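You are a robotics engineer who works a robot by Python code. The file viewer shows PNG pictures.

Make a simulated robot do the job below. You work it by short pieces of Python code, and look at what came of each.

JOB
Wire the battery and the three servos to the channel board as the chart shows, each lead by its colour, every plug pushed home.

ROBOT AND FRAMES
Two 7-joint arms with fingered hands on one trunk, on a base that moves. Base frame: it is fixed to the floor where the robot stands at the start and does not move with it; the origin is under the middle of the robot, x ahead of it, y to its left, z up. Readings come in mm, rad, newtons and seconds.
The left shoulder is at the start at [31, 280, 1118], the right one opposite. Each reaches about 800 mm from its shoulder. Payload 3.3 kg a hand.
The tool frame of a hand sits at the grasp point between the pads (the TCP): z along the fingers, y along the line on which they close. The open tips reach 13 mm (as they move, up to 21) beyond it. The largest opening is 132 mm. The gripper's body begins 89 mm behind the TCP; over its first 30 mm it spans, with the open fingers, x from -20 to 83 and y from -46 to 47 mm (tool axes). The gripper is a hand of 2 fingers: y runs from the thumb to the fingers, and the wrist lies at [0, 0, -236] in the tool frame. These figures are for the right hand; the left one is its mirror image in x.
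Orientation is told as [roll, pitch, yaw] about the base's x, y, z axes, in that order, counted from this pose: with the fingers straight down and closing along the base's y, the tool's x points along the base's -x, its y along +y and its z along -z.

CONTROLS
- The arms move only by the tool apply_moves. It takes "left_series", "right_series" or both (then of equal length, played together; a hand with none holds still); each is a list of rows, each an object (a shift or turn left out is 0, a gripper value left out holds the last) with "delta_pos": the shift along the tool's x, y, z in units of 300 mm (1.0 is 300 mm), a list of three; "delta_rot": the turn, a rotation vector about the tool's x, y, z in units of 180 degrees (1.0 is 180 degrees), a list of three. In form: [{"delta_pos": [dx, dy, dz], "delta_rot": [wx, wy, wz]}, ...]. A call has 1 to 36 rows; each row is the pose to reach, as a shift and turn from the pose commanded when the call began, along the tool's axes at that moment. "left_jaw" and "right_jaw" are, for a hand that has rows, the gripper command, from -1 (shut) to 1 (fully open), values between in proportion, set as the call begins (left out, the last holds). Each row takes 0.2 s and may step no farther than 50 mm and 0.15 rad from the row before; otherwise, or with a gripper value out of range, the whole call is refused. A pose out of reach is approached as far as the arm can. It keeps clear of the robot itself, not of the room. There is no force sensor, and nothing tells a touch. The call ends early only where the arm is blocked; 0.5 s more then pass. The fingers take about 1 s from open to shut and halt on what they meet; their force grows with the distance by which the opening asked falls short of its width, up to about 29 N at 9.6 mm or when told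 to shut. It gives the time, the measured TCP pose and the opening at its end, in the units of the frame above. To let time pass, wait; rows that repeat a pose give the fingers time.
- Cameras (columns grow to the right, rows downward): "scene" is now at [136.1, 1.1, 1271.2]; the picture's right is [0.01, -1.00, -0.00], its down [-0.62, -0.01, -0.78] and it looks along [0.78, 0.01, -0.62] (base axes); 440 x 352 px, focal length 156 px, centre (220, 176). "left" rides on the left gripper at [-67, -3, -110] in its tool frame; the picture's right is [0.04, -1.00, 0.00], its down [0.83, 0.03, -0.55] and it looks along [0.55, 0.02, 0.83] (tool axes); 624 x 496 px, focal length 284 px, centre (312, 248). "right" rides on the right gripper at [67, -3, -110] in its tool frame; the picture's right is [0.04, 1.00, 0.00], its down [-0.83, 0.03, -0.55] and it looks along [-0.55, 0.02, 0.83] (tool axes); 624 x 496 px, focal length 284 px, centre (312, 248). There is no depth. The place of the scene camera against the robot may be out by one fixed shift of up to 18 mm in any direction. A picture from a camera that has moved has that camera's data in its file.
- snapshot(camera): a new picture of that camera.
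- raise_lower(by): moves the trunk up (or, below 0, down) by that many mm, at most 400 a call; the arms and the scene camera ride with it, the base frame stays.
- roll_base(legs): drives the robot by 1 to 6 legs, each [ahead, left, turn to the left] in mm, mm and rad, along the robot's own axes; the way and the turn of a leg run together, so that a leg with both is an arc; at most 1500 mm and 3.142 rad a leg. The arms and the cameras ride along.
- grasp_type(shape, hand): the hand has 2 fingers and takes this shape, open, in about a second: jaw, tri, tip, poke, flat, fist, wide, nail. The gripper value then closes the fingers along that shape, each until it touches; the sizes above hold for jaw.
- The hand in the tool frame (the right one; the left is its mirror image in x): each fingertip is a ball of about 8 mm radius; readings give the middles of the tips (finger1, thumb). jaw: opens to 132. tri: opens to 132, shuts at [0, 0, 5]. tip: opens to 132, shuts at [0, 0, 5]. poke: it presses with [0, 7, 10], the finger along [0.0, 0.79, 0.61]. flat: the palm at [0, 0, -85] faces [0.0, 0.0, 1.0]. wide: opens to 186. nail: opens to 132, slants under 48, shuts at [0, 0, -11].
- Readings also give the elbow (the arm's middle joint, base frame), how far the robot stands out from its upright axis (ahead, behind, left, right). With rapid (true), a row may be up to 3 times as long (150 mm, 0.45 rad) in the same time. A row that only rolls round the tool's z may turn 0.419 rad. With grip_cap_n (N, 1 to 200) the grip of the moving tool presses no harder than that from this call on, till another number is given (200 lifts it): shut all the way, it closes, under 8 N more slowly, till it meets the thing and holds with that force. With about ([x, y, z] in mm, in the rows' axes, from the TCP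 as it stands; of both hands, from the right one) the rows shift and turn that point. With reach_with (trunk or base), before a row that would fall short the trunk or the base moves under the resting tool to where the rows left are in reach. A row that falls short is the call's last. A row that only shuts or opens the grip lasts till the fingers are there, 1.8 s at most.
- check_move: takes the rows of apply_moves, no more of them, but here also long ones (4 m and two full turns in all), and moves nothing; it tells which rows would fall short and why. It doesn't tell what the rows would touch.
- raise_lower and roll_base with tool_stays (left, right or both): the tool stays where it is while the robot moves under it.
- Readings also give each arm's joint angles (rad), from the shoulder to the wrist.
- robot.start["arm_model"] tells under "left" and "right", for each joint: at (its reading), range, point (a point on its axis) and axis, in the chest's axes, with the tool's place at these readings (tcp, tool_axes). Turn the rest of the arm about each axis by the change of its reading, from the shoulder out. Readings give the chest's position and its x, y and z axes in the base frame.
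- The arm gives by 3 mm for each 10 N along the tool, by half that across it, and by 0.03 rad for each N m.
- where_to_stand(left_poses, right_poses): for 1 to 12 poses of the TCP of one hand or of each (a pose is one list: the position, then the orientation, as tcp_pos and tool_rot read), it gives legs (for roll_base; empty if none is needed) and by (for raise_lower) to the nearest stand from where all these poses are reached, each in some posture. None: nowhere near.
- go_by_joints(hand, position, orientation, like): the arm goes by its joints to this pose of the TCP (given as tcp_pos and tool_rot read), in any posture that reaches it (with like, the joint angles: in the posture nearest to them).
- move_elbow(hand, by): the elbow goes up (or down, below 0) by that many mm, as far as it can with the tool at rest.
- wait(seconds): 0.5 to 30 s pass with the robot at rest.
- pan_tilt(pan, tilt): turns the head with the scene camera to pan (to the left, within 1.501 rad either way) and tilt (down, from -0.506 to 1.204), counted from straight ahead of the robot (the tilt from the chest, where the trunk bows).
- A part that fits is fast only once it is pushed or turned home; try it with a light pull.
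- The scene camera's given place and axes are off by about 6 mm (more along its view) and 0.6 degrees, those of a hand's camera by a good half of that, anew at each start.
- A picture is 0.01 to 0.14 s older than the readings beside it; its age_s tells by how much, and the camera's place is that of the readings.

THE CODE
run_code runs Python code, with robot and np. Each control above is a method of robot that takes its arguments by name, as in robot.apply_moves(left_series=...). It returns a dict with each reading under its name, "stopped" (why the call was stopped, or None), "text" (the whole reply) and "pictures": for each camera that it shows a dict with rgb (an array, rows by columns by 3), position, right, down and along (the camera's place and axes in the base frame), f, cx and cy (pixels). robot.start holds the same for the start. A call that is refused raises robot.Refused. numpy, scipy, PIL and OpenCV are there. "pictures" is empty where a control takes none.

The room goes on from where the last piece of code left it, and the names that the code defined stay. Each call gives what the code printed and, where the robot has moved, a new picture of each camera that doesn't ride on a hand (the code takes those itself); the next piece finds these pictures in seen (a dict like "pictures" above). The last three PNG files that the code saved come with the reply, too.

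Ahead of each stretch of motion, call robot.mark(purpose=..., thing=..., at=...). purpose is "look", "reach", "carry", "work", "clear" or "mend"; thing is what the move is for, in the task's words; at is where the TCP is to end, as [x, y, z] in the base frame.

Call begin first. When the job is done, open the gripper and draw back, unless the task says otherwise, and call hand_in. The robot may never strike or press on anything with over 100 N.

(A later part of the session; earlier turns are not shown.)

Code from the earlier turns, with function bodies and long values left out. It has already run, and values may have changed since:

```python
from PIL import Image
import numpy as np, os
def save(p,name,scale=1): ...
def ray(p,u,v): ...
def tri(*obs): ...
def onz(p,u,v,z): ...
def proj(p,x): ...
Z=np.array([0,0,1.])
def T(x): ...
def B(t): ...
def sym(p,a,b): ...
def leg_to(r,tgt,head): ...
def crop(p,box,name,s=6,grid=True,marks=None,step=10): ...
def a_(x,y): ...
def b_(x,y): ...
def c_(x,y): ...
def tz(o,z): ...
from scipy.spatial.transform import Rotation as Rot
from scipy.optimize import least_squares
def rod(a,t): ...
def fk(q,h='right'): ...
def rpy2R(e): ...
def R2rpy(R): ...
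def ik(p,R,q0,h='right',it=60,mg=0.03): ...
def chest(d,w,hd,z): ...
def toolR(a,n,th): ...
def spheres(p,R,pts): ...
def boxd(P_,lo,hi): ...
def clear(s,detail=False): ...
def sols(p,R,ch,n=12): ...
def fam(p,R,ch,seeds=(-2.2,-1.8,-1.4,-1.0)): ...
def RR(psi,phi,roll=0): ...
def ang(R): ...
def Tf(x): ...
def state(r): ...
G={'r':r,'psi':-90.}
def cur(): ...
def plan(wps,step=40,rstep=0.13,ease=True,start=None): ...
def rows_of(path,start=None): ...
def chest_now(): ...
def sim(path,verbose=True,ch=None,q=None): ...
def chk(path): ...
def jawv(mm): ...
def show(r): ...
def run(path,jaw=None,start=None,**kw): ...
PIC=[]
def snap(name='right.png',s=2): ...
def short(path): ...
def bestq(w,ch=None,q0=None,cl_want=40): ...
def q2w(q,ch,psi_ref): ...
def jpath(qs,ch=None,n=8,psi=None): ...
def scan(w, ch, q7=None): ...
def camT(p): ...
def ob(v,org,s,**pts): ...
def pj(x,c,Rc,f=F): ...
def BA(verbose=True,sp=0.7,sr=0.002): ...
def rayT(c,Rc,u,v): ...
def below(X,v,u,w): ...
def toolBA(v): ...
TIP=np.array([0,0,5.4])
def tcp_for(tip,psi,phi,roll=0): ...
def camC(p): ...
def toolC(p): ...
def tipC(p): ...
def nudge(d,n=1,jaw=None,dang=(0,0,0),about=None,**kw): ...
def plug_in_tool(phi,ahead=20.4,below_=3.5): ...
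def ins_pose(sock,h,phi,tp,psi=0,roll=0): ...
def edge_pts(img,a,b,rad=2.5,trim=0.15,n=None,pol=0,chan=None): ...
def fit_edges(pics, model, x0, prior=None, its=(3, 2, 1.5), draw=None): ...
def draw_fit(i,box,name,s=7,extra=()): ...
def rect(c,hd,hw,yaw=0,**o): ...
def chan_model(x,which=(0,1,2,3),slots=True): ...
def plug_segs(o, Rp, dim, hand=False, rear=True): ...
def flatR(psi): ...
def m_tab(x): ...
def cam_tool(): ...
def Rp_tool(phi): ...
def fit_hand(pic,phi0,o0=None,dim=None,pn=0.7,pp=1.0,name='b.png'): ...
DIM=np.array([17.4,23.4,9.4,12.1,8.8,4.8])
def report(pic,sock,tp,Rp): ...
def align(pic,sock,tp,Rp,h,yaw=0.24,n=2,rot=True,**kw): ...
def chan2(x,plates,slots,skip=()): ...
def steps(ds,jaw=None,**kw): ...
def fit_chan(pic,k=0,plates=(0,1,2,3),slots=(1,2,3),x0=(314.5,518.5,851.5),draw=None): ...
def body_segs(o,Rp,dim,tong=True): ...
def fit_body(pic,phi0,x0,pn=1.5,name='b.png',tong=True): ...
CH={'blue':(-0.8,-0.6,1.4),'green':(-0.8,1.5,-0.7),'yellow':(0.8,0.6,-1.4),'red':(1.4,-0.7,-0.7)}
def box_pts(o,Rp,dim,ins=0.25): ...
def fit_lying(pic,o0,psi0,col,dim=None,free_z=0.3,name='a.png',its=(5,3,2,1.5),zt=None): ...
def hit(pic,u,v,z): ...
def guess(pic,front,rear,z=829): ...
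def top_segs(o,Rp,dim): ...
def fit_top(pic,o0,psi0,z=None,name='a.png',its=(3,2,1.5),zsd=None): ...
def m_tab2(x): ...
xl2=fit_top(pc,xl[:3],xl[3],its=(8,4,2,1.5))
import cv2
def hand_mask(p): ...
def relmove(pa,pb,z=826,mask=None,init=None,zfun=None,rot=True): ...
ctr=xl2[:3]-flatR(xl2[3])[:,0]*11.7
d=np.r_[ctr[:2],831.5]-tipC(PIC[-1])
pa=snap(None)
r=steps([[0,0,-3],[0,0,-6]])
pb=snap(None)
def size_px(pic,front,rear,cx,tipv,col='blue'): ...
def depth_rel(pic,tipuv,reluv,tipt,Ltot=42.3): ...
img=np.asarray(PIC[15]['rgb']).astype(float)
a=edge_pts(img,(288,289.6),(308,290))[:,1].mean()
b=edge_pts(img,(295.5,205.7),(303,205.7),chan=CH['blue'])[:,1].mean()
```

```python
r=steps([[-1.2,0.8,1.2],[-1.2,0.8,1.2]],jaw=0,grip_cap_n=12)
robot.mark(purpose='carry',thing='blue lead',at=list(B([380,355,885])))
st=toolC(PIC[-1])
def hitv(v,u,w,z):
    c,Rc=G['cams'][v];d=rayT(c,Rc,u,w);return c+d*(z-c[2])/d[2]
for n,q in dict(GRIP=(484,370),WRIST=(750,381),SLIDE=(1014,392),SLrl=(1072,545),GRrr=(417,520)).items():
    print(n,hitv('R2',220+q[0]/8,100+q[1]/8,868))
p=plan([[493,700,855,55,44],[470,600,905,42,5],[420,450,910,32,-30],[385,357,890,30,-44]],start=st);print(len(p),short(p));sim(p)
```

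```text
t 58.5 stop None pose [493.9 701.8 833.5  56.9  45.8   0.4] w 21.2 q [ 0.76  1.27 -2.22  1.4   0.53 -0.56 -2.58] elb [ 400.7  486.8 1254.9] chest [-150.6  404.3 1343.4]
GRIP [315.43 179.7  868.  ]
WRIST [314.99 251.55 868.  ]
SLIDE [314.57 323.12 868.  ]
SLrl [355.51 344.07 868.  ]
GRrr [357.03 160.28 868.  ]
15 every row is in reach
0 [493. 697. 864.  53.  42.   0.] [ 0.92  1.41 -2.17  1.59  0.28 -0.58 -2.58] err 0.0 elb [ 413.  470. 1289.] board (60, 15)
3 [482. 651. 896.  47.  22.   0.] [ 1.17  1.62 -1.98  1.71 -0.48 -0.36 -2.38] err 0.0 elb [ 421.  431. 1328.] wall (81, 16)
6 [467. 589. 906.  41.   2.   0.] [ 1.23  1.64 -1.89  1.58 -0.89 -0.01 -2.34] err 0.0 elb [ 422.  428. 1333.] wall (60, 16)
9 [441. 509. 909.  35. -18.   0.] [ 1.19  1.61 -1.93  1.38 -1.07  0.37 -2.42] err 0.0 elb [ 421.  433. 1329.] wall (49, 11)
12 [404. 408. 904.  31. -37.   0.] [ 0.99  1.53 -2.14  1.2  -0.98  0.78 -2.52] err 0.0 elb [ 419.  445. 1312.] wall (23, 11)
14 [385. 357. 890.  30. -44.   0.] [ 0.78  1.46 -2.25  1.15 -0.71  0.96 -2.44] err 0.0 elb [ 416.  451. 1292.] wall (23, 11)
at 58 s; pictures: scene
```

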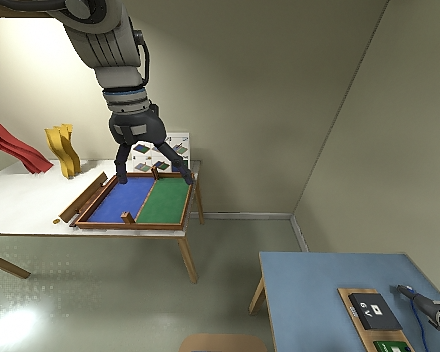

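```python
pc=snap(None)
def crop2(p,box,name,s=12,gain=3.0,mode=Image.NEAREST):
    a=np.asarray(p['rgb']).astype(float)[box[1]:box[3],box[0]:box[2]];a=255*np.clip(a*gain/255,0,1)**0.8
    Image.fromarray(a.astype(np.uint8)).resize((a.shape[1]*s,a.shape[0]*s),mode).save(name)
crop2(PIC[8],(280,183,395,218),'a.png',14,2.5)
crop(pc,(235,170,385,300),'b.png',7)
g=np.asarray(PIC[8]['rgb']).astype(float).mean(2)
print('rows',list(range(188,213)))
print('8 tongue',g[188:213,300:315].mean(1).round().astype(int))
print('8 slot2 ',g[190:215,366:380].mean(1).round().astype(int))
g=np.asarray(PIC[9]['rgb']).astype(float).mean(2);print('9 slot1',g[196:216,306:316].mean(1).round().astype(int))
g=np.asarray(PIC[7]['rgb']).astype(float).mean(2);print('7',g[180:212,304:314].mean(1).round().astype(int))
```

```text
PIC 22
rows [188, 189, 190, 191, 192, 193, 194, 195, 196, 197, 198, 199, 200, 201, 202, 203, 204, 205, 206, 207, 208, 209, 210, 211, 212]
8 tongue [ 36  21 105  88  81  64  62  60  53  24  39  38  39  37  37  37  38  37  39  43  49  53  22  29  30]
8 slot2  [ 33  28  47 128 115 120 122 129 139  64  17  28  30  15  93 146 129 133 153  21  40  42  40  40  36]
9 slot1 [ 32  20  90  78  73  72  72  84  63  15  25  25  11  90 161 147 154 144  24  43]
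7 [ 36  29  55 117  98  81  77  62  62  47  17  11  80  44  48  54  49  51  55  49  51  55  60  63  66  67  68  79  34  33  36  36]
at 58 s; pictures: a.png, b.png
```

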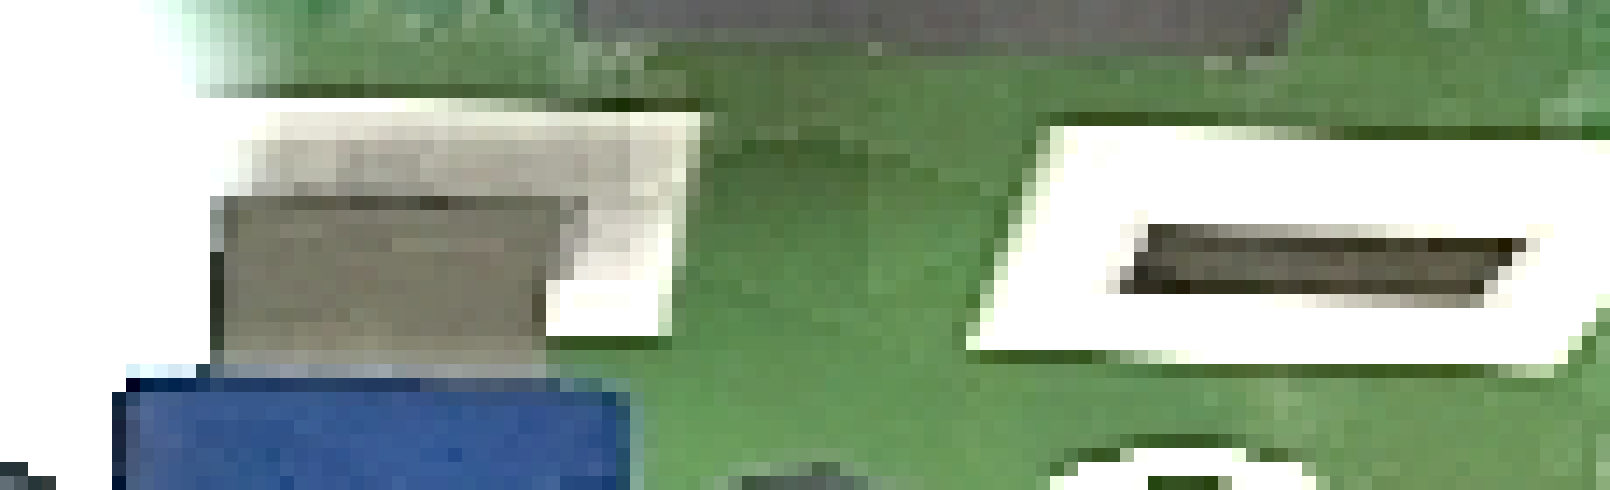

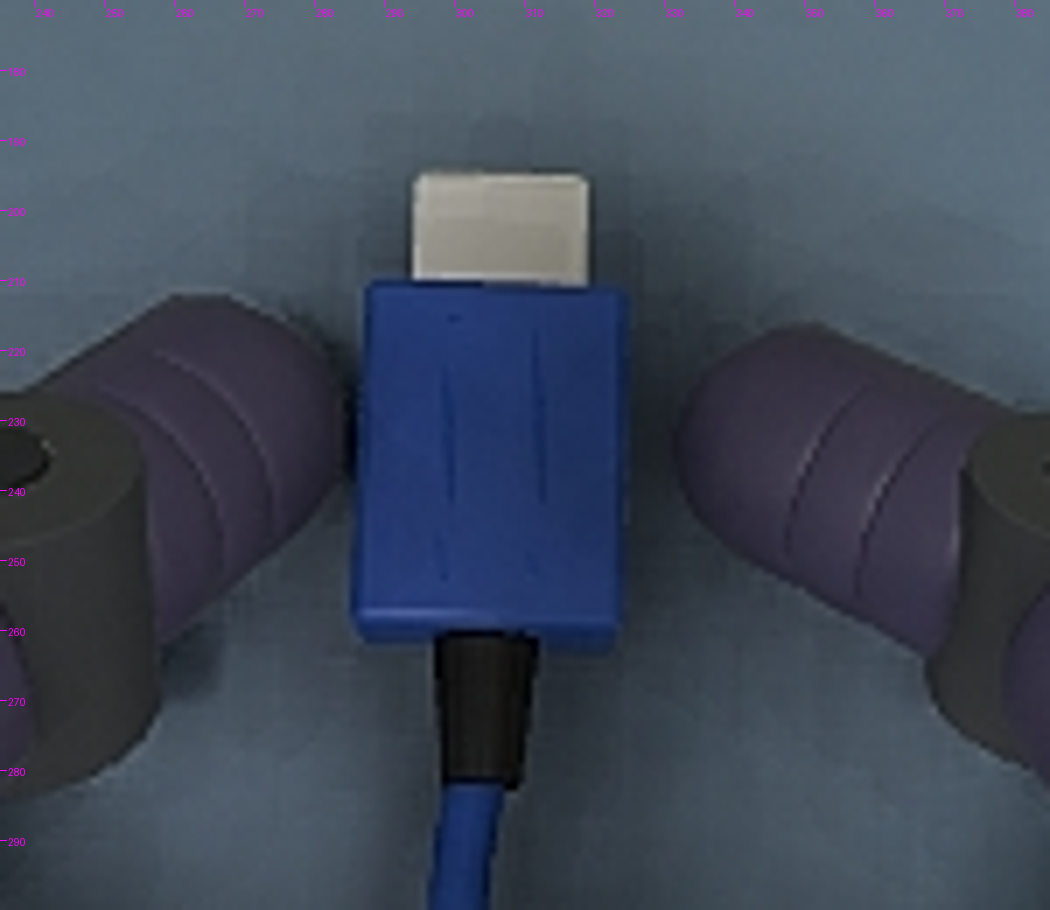

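```python
r=steps([[0,0,0.5],[0,0,0.5],[0,0,0.5]],jaw=0,grip_cap_n=18);print(r['right_fingertips'])
pc=snap(None);crop(pc,(235,170,385,300),'a.png',6)
if r['right_width']<17:
    r=steps([[0,0,6],[0,-3,20]],grip_cap_n=13)
    pc=snap(None);crop(pc,(235,170,385,300),'b.png',6);print(r['right_fingertips'])
    size_px(pc,210.5,282,306,194.5)
```

```text
t 59.5 stop None pose [494.1 703.2 833.1  56.9  45.8   0.7] w 14.2 q [ 0.76  1.27 -2.22  1.4   0.53 -0.56 -2.57] elb [ 400.7  486.8 1254.9] chest [-148.9  405.4 1343.4]
[[0.0, 15.1, 4.2], [-0.4, -14.4, 3.9]]
PIC 23
t 60.4 stop None pose [493.9 698.  852.6  57.   45.4   0.1] w 15.1 q [ 0.81  1.35 -2.21  1.51  0.51 -0.57 -2.65] elb [ 407.7  474.8 1272.1] chest [-149.   404.8 1341.6]
PIC 24
[[0.0, 15.0, 4.9], [0.4, -14.9, 3.9]]
tip 195.24 front 211.02 relief end 283.06 len 87.82 tongue w 24.54
at 60 s; pictures: scene, a.png, b.png
```

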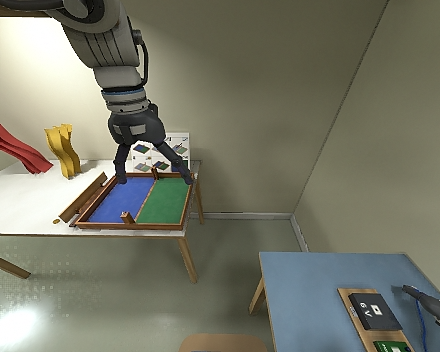

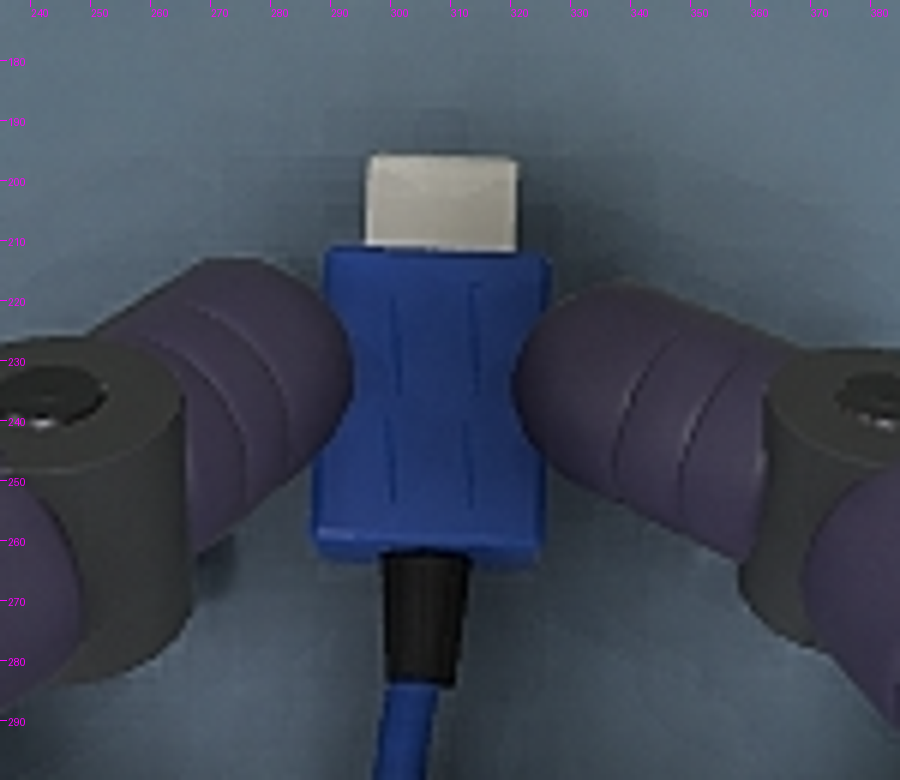

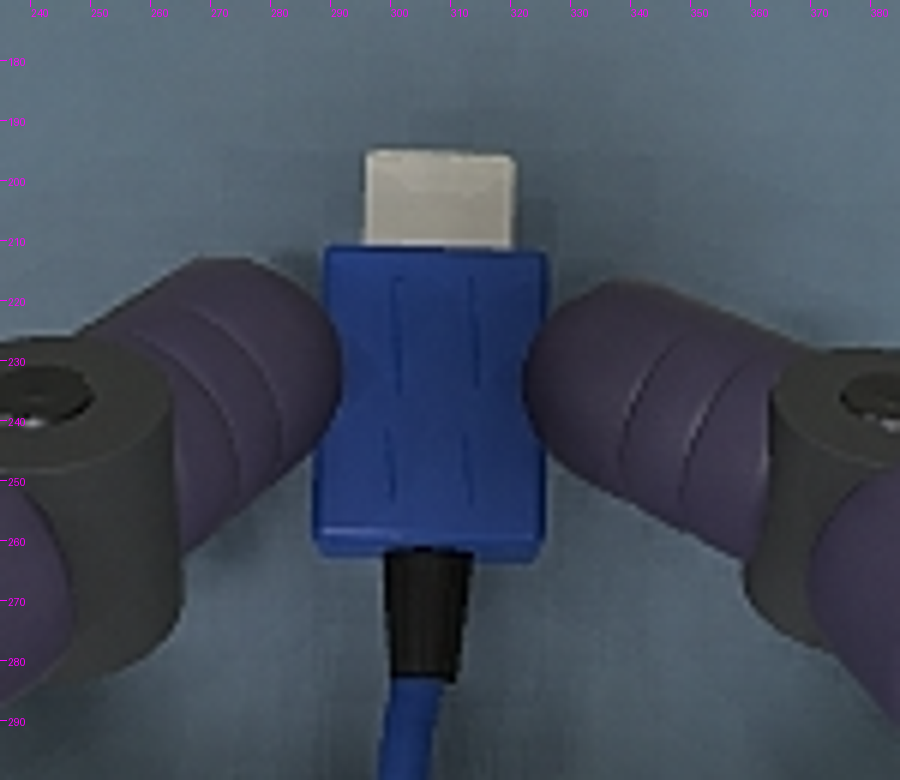

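```python
def hand_segs(o,Rp,col,tip=True):
    W,L,Tk,tw,tl,tt=DIM;f=lambda a,s,n:o+Rp@np.array([a,s,n]);h=Tk/2-0.4;segs=[]
    for sg in(1,-1):
        segs+=[(f(-0.9,sg*W/2,h),f(-3.5,sg*W/2,h),dict(trim=0.05,n=2)),(f(-L+0.9,sg*W/2,h),f(-L+3.5,sg*W/2,h),dict(trim=0.05,n=2))]
        segs.append((f(tl-2 if tip else 4.5,sg*tw/2,tt/2),f(2,sg*tw/2,tt/2),{}))
    segs.append((f(0,W/2,h),f(0,-W/2,h),dict(trim=0.15)))
    if tip: segs.append((f(tl,tw/2,2.3),f(tl,-tw/2,2.3),dict(n=12)))
    segs.append((f(-33.5,1.6,2.5),f(-33.5,-1.6,2.5),dict(chan=CH[col],trim=0.05,n=12)))
    return segs
def fit_hand(pic,phi0,col,x0=(11,0,-4.5,0,0,0),name='b.png',tip=True,pn=5,pp=0.01):
    R0p=Rp_tool(phi0);x0=np.array(x0,float)
    def pose(x): return TIP+R0p@x[:3],R0p@Rot.from_rotvec(np.radians(x[3:6])).as_matrix()
    x,sd,e=fit_edges([(pic,cam_tool())],lambda x:[hand_segs(*pose(x),col,tip)],x0,prior=lambda x:np.r_[(x[2]-x0[2])/pn,(x[3]-x0[3])/0.01,(x[4]-x0[4])/pp],its=(4,3,2,1.5))
    if name: draw_fit(0,(265,175,350,300),name,7)
    o,Rp=pose(x);print('hand fit',x,'sd',sd[:3],'e',round(e,2))
    return o+Rp[:,0]*DIM[4],Rp,x
fit_hand(PIC[5],48.56,'blue',name=None);fit_hand(PIC[23],45.8,'blue',name=None)
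tp,Rp,xh=fit_hand(PIC[24],45.8,'blue')
S1=np.array([314.5,518.5,851.7])
st=toolC(PIC[-1]);tg=ins_pose(S1,12,45.8-90,tp)
p=plan([[455,670,905,42,22],[380,590,925,17,-18],tg],start=st);print(len(p),short(p));sim(p)
```

```text
hand fit [11.55  0.18 -4.68 -0.   -0.    0.72] sd [0.07 0.06 0.2 ] e 0.29
hand fit [ 9.87 -0.58 -4.29 -0.    0.   -0.13] sd [0.06 0.06 0.2 ] e 0.36
hand fit [10.14 -0.52 -4.3   0.   -0.    0.4 ] sd [0.06 0.08 0.2 ] e 0.28
15 every row is in reach
0 [483. 693. 870.  53.  39.   0.] [ 0.96  1.46 -2.14  1.67  0.18 -0.59 -2.58] err 0.0 elb [ 418.  461. 1297.] board (57, 18)
3 [453. 668. 906.  41.  21.   0.] [ 1.22  1.57 -1.91  1.8  -0.69 -0.46 -2.16] err 0.0 elb [ 422.  448. 1323.] board (75, 18)
6 [419. 634. 919.  30.   2.   0.] [ 1.31  1.55 -1.83  1.7  -1.04 -0.11 -1.94] err 0.0 elb [ 421.  456. 1325.] board (85, 18)
9 [383. 593. 925.  18. -17.   0.] [ 1.29  1.56 -1.84  1.57 -1.11  0.27 -1.88] err 0.0 elb [ 422.  451. 1326.] board (85, 18)
12 [344. 546. 906.   6. -35.   0.] [ 1.13  1.56 -2.    1.44 -0.82  0.69 -1.79] err 0.0 elb [ 422.  446. 1318.] board (56, 18)
14 [323. 519. 887.   0. -44.   0.] [ 0.94  1.51 -2.14  1.37 -0.39  0.92 -1.6 ] err 0.0 elb [ 420.  449. 1304.] board (30, 17)
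at 60 s; pictures: scene, b.png
```

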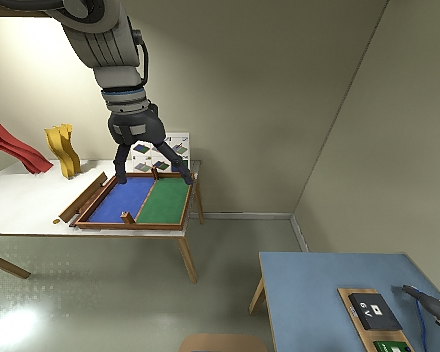

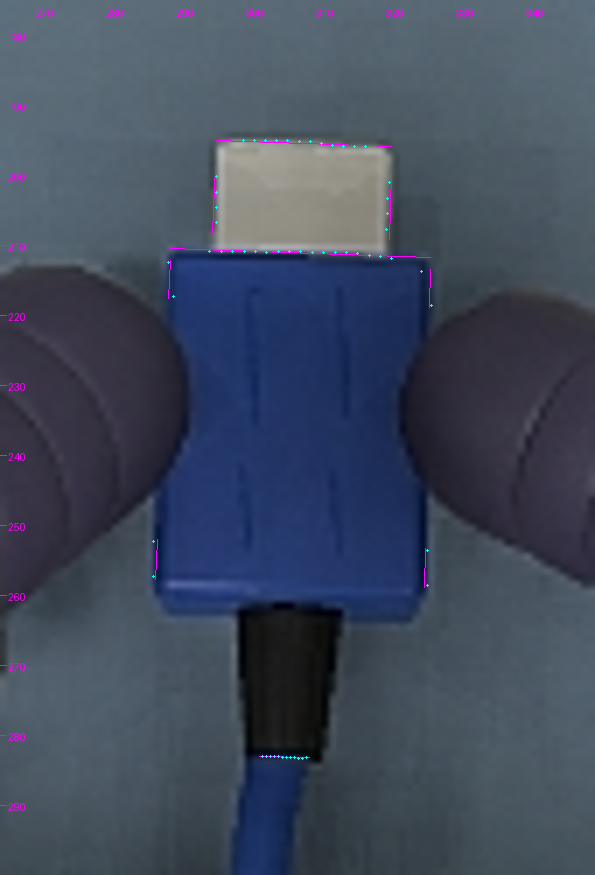

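```python
def uvec(psi): return np.array([np.cos(np.radians(psi)),np.sin(np.radians(psi)),0])
EB=np.array([357.2,605.0,860.5]);PS=-26
tg=tcp_for(EB+22*uvec(PS),PS,45.8-90)
robot.mark(purpose='carry',thing='blue lead',at=list(B(tg[:3])))
p=plan([[465,675,885,35,25],[420,620,890,0,-15],tg],start=st);print(len(p),short(p));sim(p)
r=run(p,start=st);pc=snap();print(tipC(pc),r['right_fingertips'])
crop(pc,(235,130,385,300),'a.png',7)
tp,Rp,xh=fit_hand(pc,45.8,'blue',x0=xh)
```

```text
17 every row is in reach
0 [486. 693. 864.  51.  41.   0.] [ 0.92  1.43 -2.14  1.64  0.22 -0.63 -2.55] err 0.001 elb [ 415.  468. 1289.] board (55, 15)
3 [465. 675. 885.  35.  25.   0.] [ 1.15  1.48 -1.95  1.74 -0.58 -0.55 -2.05] err 0.0 elb [ 418.  468. 1310.] board (63, 18)
6 [447. 652. 888.  20.   9.   0.] [ 1.22  1.46 -1.87  1.6  -0.89 -0.21 -1.79] err 0.0 elb [ 417.  478. 1313.] board (70, 18)
9 [428. 628. 890.   6.  -8.   0.] [ 1.21  1.46 -1.86  1.4  -0.94  0.2  -1.7 ] err 0.0 elb [ 417.  477. 1313.] wall (62, 16)
12 [407. 610. 886.  -9. -25.   0.] [ 1.06  1.47 -1.9   1.23 -0.74  0.63 -1.55] err 0.0 elb [ 418.  469. 1306.] wall (44, 11)
15 [384. 596. 868. -24. -41.   0.] [ 0.53  1.42 -1.84  1.09  0.15  0.98 -0.92] err 0.0 elb [ 415.  454. 1277.] wall (22, 11)
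16 [380. 594. 864. -26. -44.   0.] [ 0.35  1.38 -1.73  1.03  0.36  1.01 -0.77] err 0.0 elb [ 411.  448. 1262.] wall (22, 11)
t 64.3 stop None pose [379.5 592.6 862.  -25.8 -44.4  -0. ] w 14.2 q [ 0.27  1.38 -1.62  1.03  0.31  1.01 -0.82] elb [ 407.6  450.1 1264.6] chest [-147.7  404.6 1342.2]
PIC 25
[375.14 595.81 858.22] [[0.0, 15.0, 4.9], [-0.1, -13.5, 4.1]]
hand fit [10.41 -0.73 -5.11 -0.    0.    1.37] sd [0.07 0.05 0.23] e 0.29
at 64 s; pictures: scene, right.png, a.png, b.png
```

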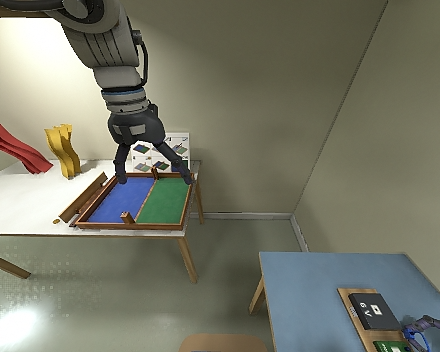

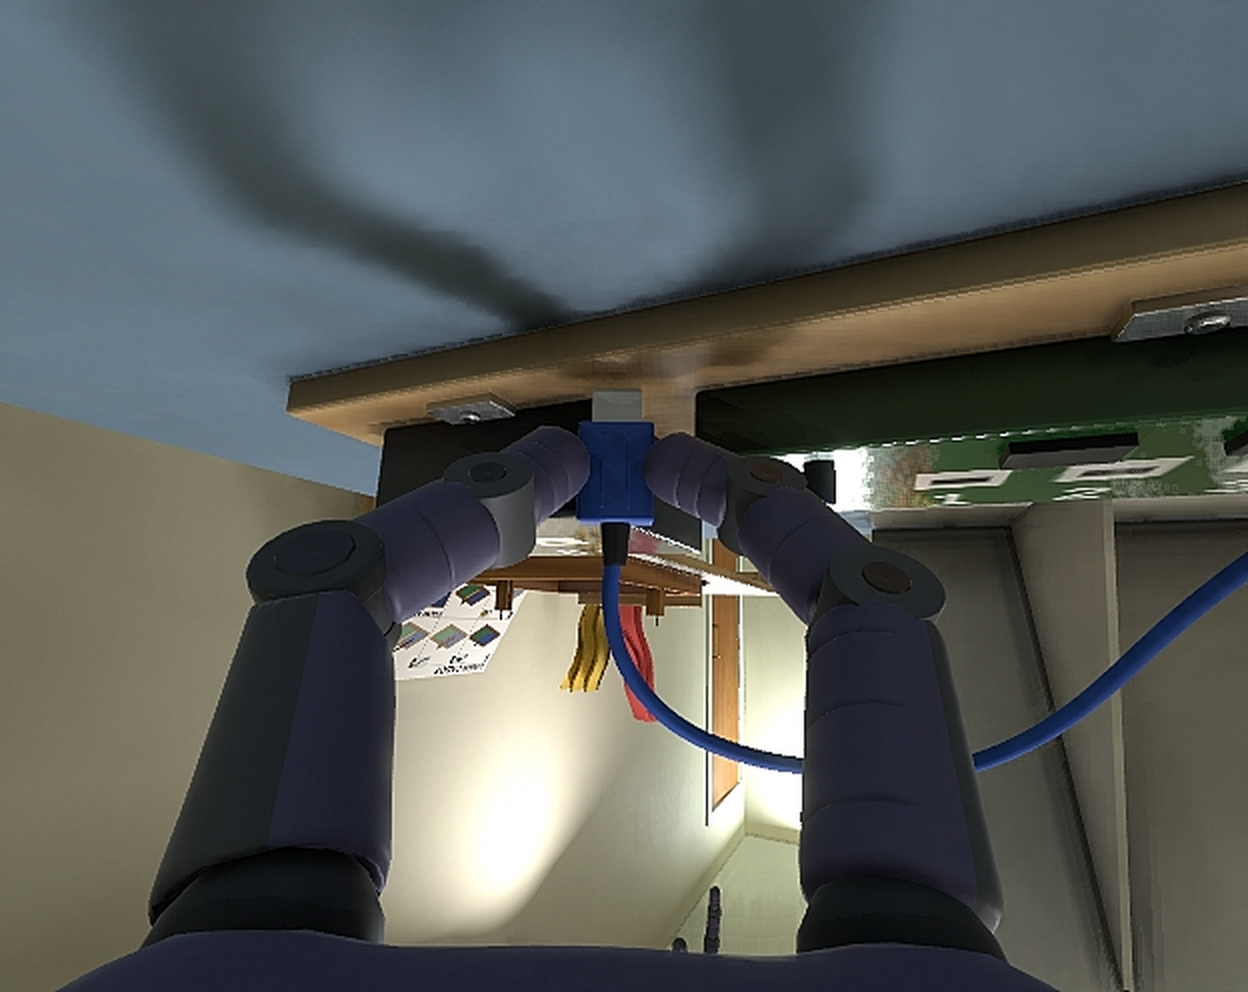

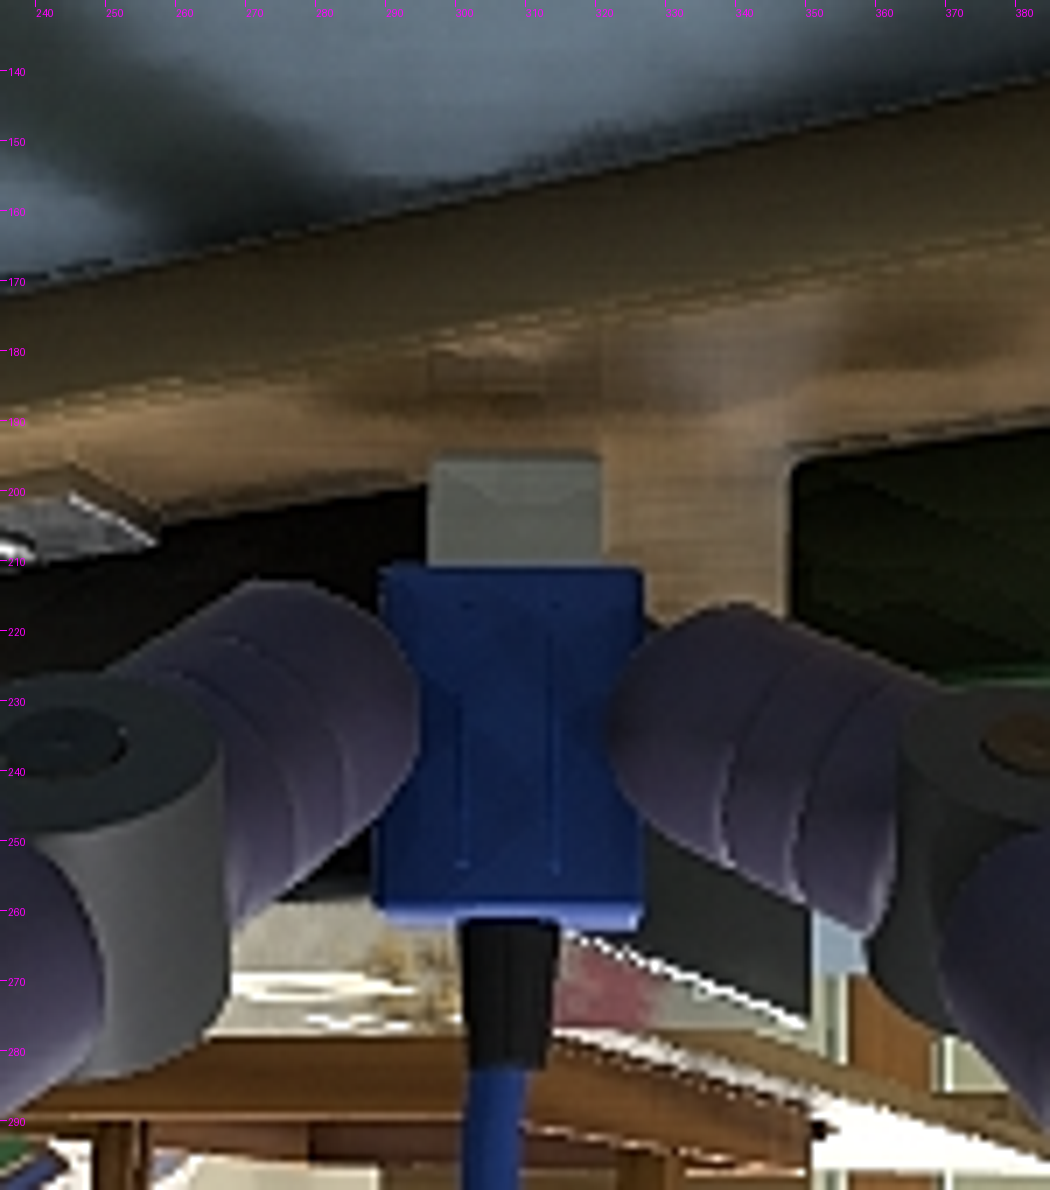

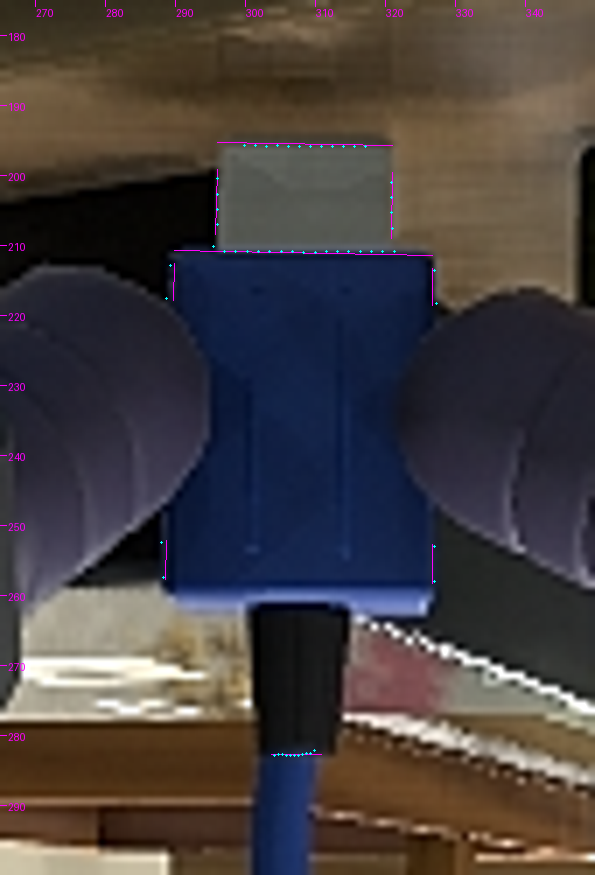

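```python
cam=camC(pc)
for n,X in dict(top=[357.2,605,865],bot=[357.2,605,831.4],far=[270.2,605,865],chan=[356,582,831.4],scr=[365.06,647.4,836.9],s1=[314.3,518.6,851.8],c3=[377.6,711,831.4]).items(): print(n,pj(X,*cam))
w=toolC(pc);print(ang(RR(*w[3:])@Rp@RR(0,0)) if 0 else (RR(*w[3:])@Rp).round(3))
crop(pc,(130,170,330,290),'a.png',7)
```

```text
top [304.54 254.73]
bot [307.02 194.97]
far [352.29 275.23]
chan [347.75 189.9 ]
scr [235.46 208.5 ]
s1 [482.51 238.18]
c3 [144.43 205.29]
[[ 0.01  0.44  0.9 ]
 [ 0.02  0.9  -0.44]
 [-1.    0.03 -0.  ]]
at 64 s; pictures: a.png
```

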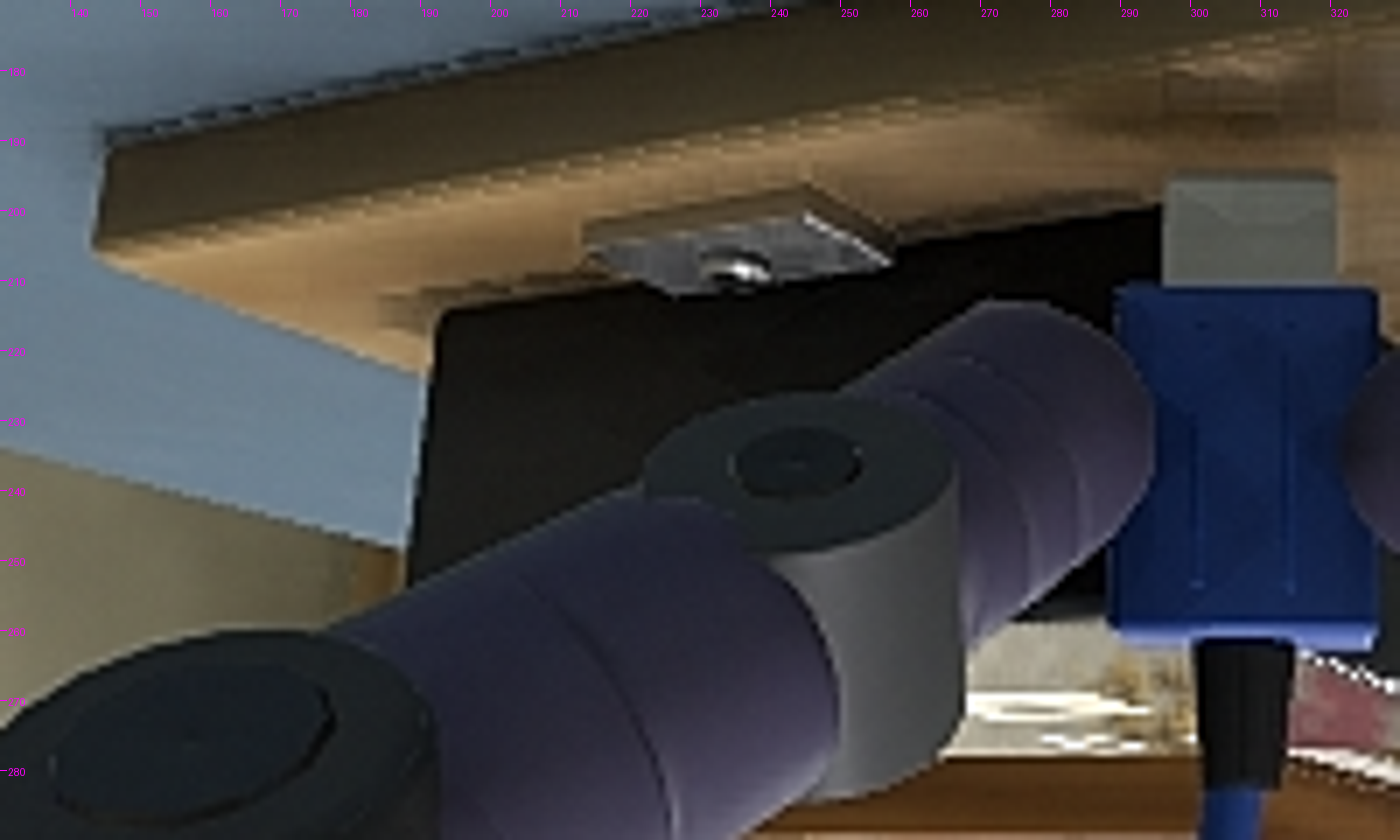

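```python
robot.mark(purpose='work',thing='blue lead',at=list(B([365,601,863])))
u=uvec(PS);lf=uvec(PS+90);off=1.5*lf+[0,0,2]
r=steps([off-5*u,off-9.5*u,off-12*u,off-14.5*u],jaw=0,grip_cap_n=5)
pc=snap(None);print(tipC(pc),r['right_fingertips'])
crop(pc,(235,160,385,310),'a.png',7)
tp,Rp,xh=fit_hand(pc,45.8,'blue',x0=xh+[0,0,2,0,0,0])
```

```text
t 65.6 stop None pose [369.3 602.2 865.4 -26.1 -44.2   0.2] w 14.7 q [ 0.34  1.41 -1.66  1.12  0.24  0.95 -0.86] elb [ 413.6  449.  1275.2] chest [-147.7  404.7 1342.2]
PIC 26
[364.98 602.29 860.29] [[0.0, 15.0, 4.9], [0.2, -14.0, 4.1]]
hand fit [11.12  1.05 -0.61 -0.    0.    2.62] sd [0.06 0.07 0.19] e 0.27
at 66 s; pictures: scene, a.png, b.png
```

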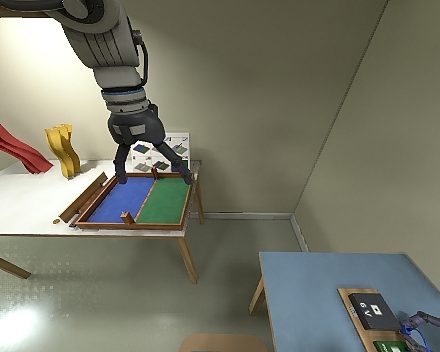

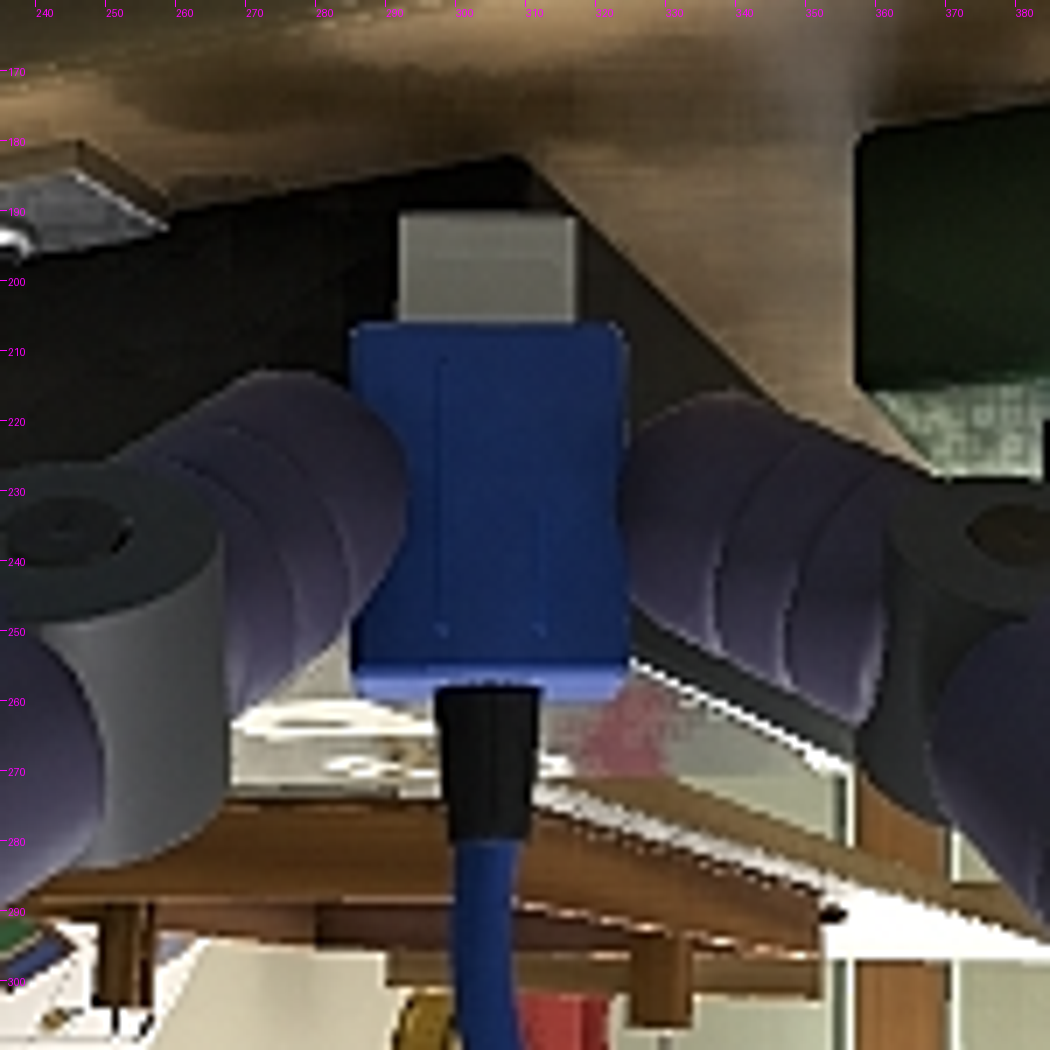

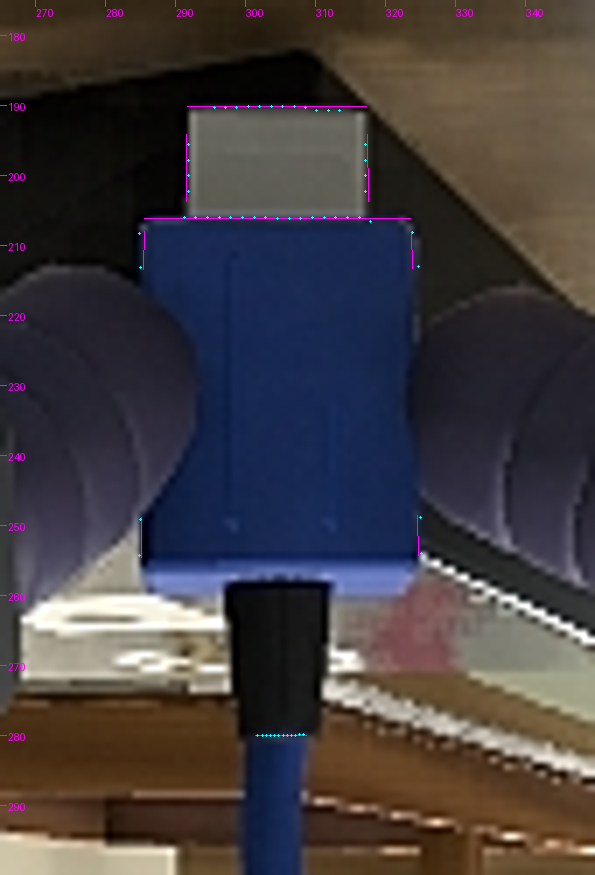

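```python
r=steps([1.0*u,2.5*u,8*u+[0,0,3],14*u+[0,0,15]],jaw=0,grip_cap_n=18)
pc=snap(None);print(tipC(pc),r['right_fingertips'])
crop(pc,(235,160,385,310),'a.png',7)
tp,Rp,xh=fit_hand(pc,45.8,'blue',x0=xh)
_=fit_body(pc,45.8,xh,name='c.png')
```

```text
t 69.9 stop None pose [380.2 594.3 879.5 -26.1 -44.3   0.2] w 10.9 q [ 0.31  1.45 -1.64  1.12  0.27  0.99 -0.84] elb [ 416.3  444.4 1281.5] chest [-147.7  404.5 1342.2]
PIC 27
[375.75 596.25 874.17] [[0.4, 14.2, 5.1], [-0.2, -11.6, 4.6]]
hand fit [11.58  1.28 -0.09  0.    0.    2.4 ] sd [0.06 0.05 0.19] e 0.31
body fit [9.57 0.76 3.73 0.28 7.42 2.73] sd [0.25 0.12 0.42 0.96 0.71 0.35] e 0.6
at 70 s; pictures: scene, a.png, b.png, c.png
```

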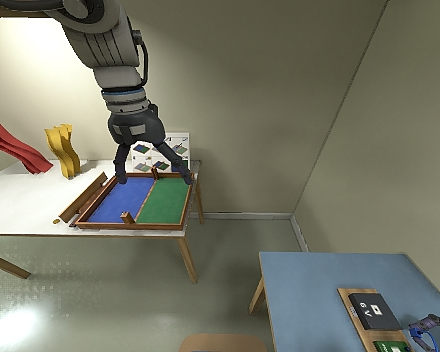

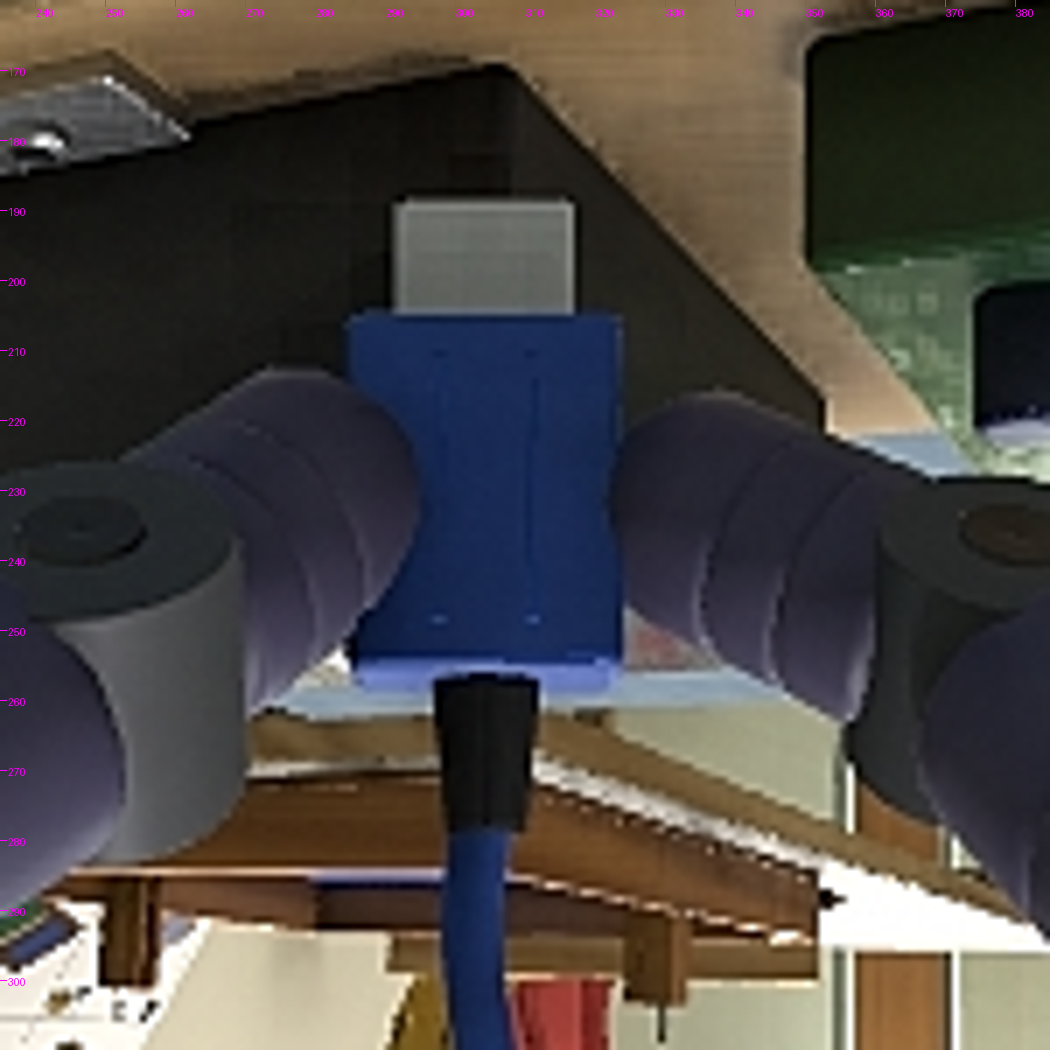

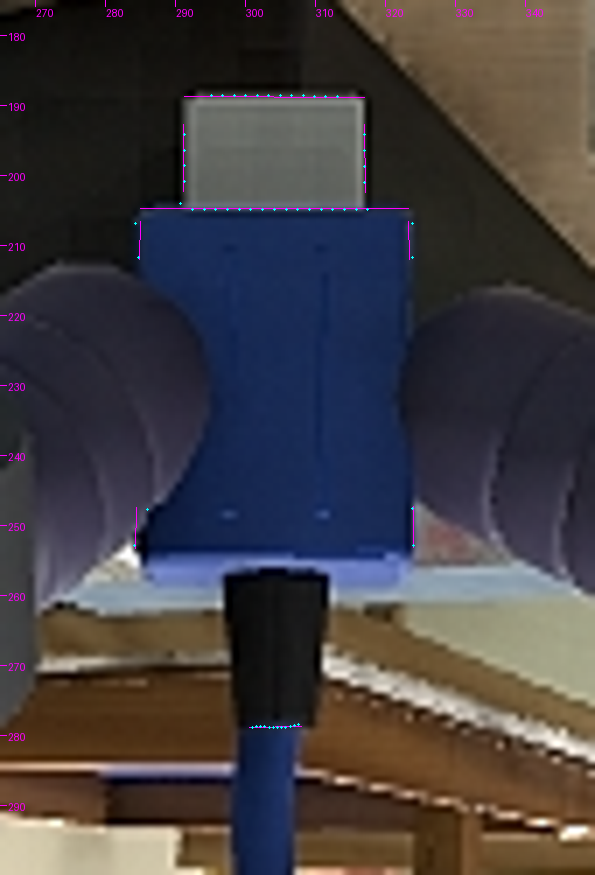

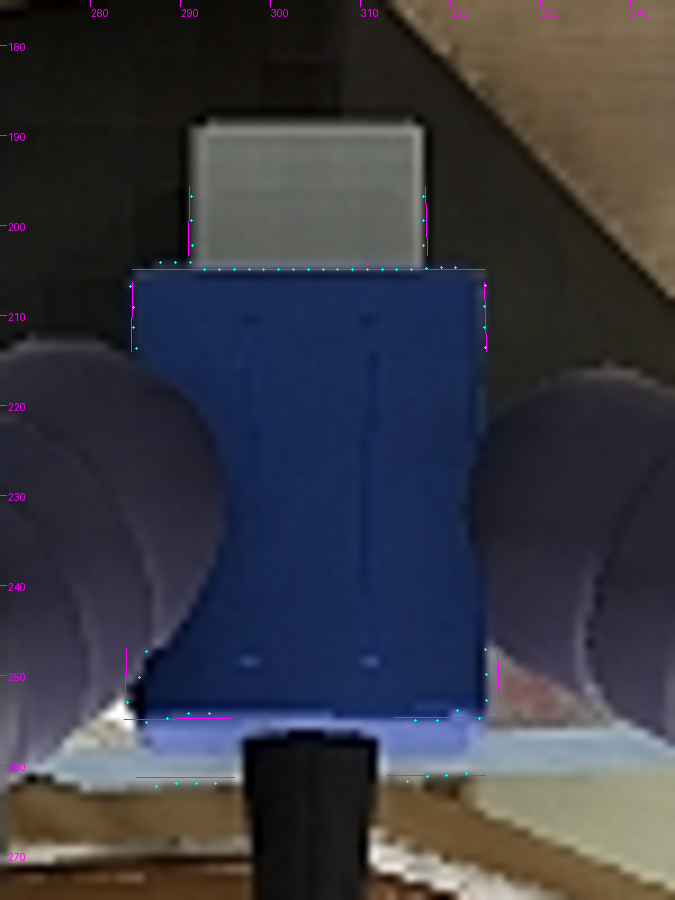

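```python
r=steps([[0,-3,6]],jaw=0,grip_cap_n=9)
pc=snap(None);print(tipC(pc),r['right_fingertips'])
crop(pc,(255,175,355,295),'a.png',10)
tp,Rp,xh=fit_hand(pc,45.8,'blue',x0=xh,name=None)
```

```text
t 70.6 stop None pose [383.  591.1 885.1 -26.1 -44.3   0.2] w 11.4 q [ 0.3   1.48 -1.64  1.15  0.28  0.99 -0.84] elb [ 417.9  440.7 1290.1] chest [-147.7  404.6 1342.2]
PIC 28
[377.8  592.15 881.62] [[0.4, 14.2, 5.1], [-0.4, -12.7, 5.3]]
hand fit [11.47  1.41  0.47  0.   -0.    2.51] sd [0.07 0.05 0.25] e 0.39
at 71 s; pictures: scene, a.png
```

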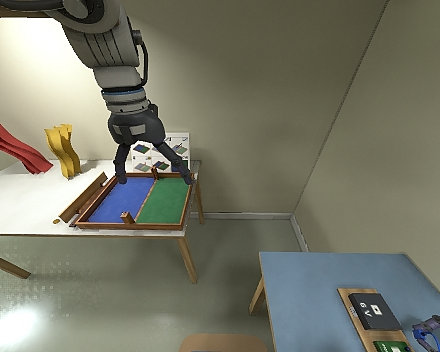

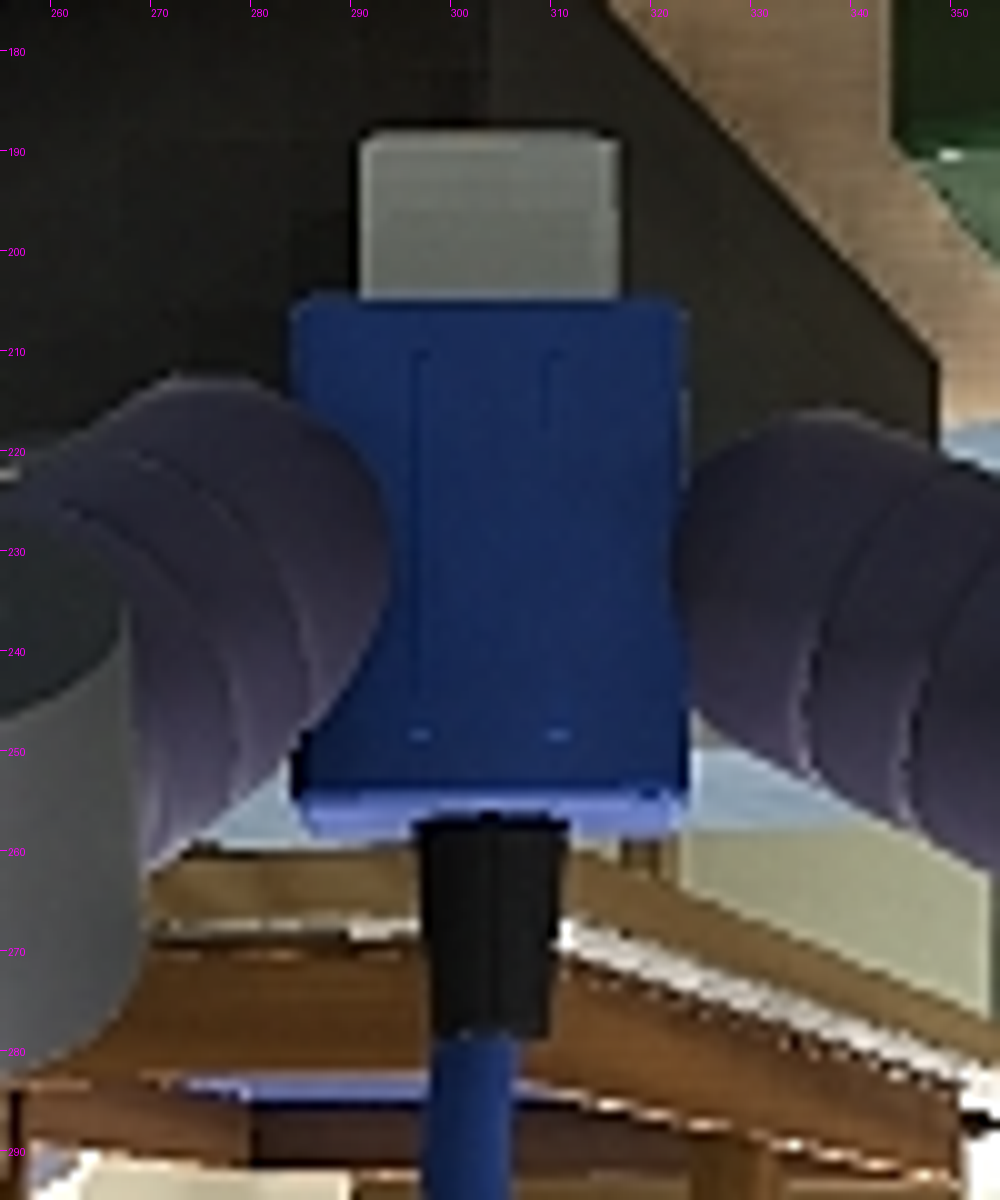

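```python
tp,Rp,xh=fit_hand(pc,45.8,'blue',x0=np.r_[xh[:4],1.0,xh[5]],name=None)
def upright(pic,sock,tp,Rp,h,yaw=0.15):
    w=toolC(pic);Rwant=rod([0,0,1],np.radians(yaw))@np.array([-Z,np.cross([1,0,0],-Z),[1,0,0]]).T
    Rn=Rwant@Rp.T;a=ang(Rn);a[0]+=360*np.round((w[3]-a[0])/360)
    return np.r_[np.array(sock)+[0,0,h]-Rn@tp,a]
st=toolC(PIC[-1]);tg=upright(PIC[-1],S1,tp,Rp,9);print(tg)
robot.mark(purpose='carry',thing='blue lead',at=list(B(tg[:3])))
p=plan([[362,555,897,-14,-44,tg[5]/2],tg],start=st,step=30);print(len(p),short(p))
r=run(p,start=st,jaw=0,grip_cap_n=14);pc=snap();print(r['right_fingertips'])
tp,Rp,xh=fit_hand(pc,45.8,'blue',x0=xh)
s1=fit_chan(pc,slots=(0,1,2,3),draw=(270,140,560,230));e,Rw=report(pc,s1,tp,Rp)
```

```text
hand fit [11.36  1.4   0.63  0.    1.    2.51] sd [0.07 0.05 0.28] e 0.42
[317.37 517.77 884.83   0.13 -43.2   -2.51]
5 every row is in reach
t 72.1 stop None pose [318.4 519.2 884.8   0.3 -43.3  -2.4] w 10.0 q [ 0.65  1.51 -1.78  1.38 -0.53  0.87 -1.64] elb [ 419.3  449.6 1300.2] chest [-148.   404.7 1342.2]
PIC 29
[[0.4, 14.2, 5.1], [-0.4, -12.7, 5.3]]
hand fit [11.75  1.36  0.08 -0.    1.    1.37] sd [0.06 0.06 0.19] e 0.32
chan [314.83 517.83 852.77   1.07] [0.1  0.04 0.05 0.79] 0.35
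tip-sock [-1.04  2.82  7.46] axis [-0.   -0.02 -1.  ] yaw 0.18
at 73 s; pictures: scene, right.png, b.png, c.png
```

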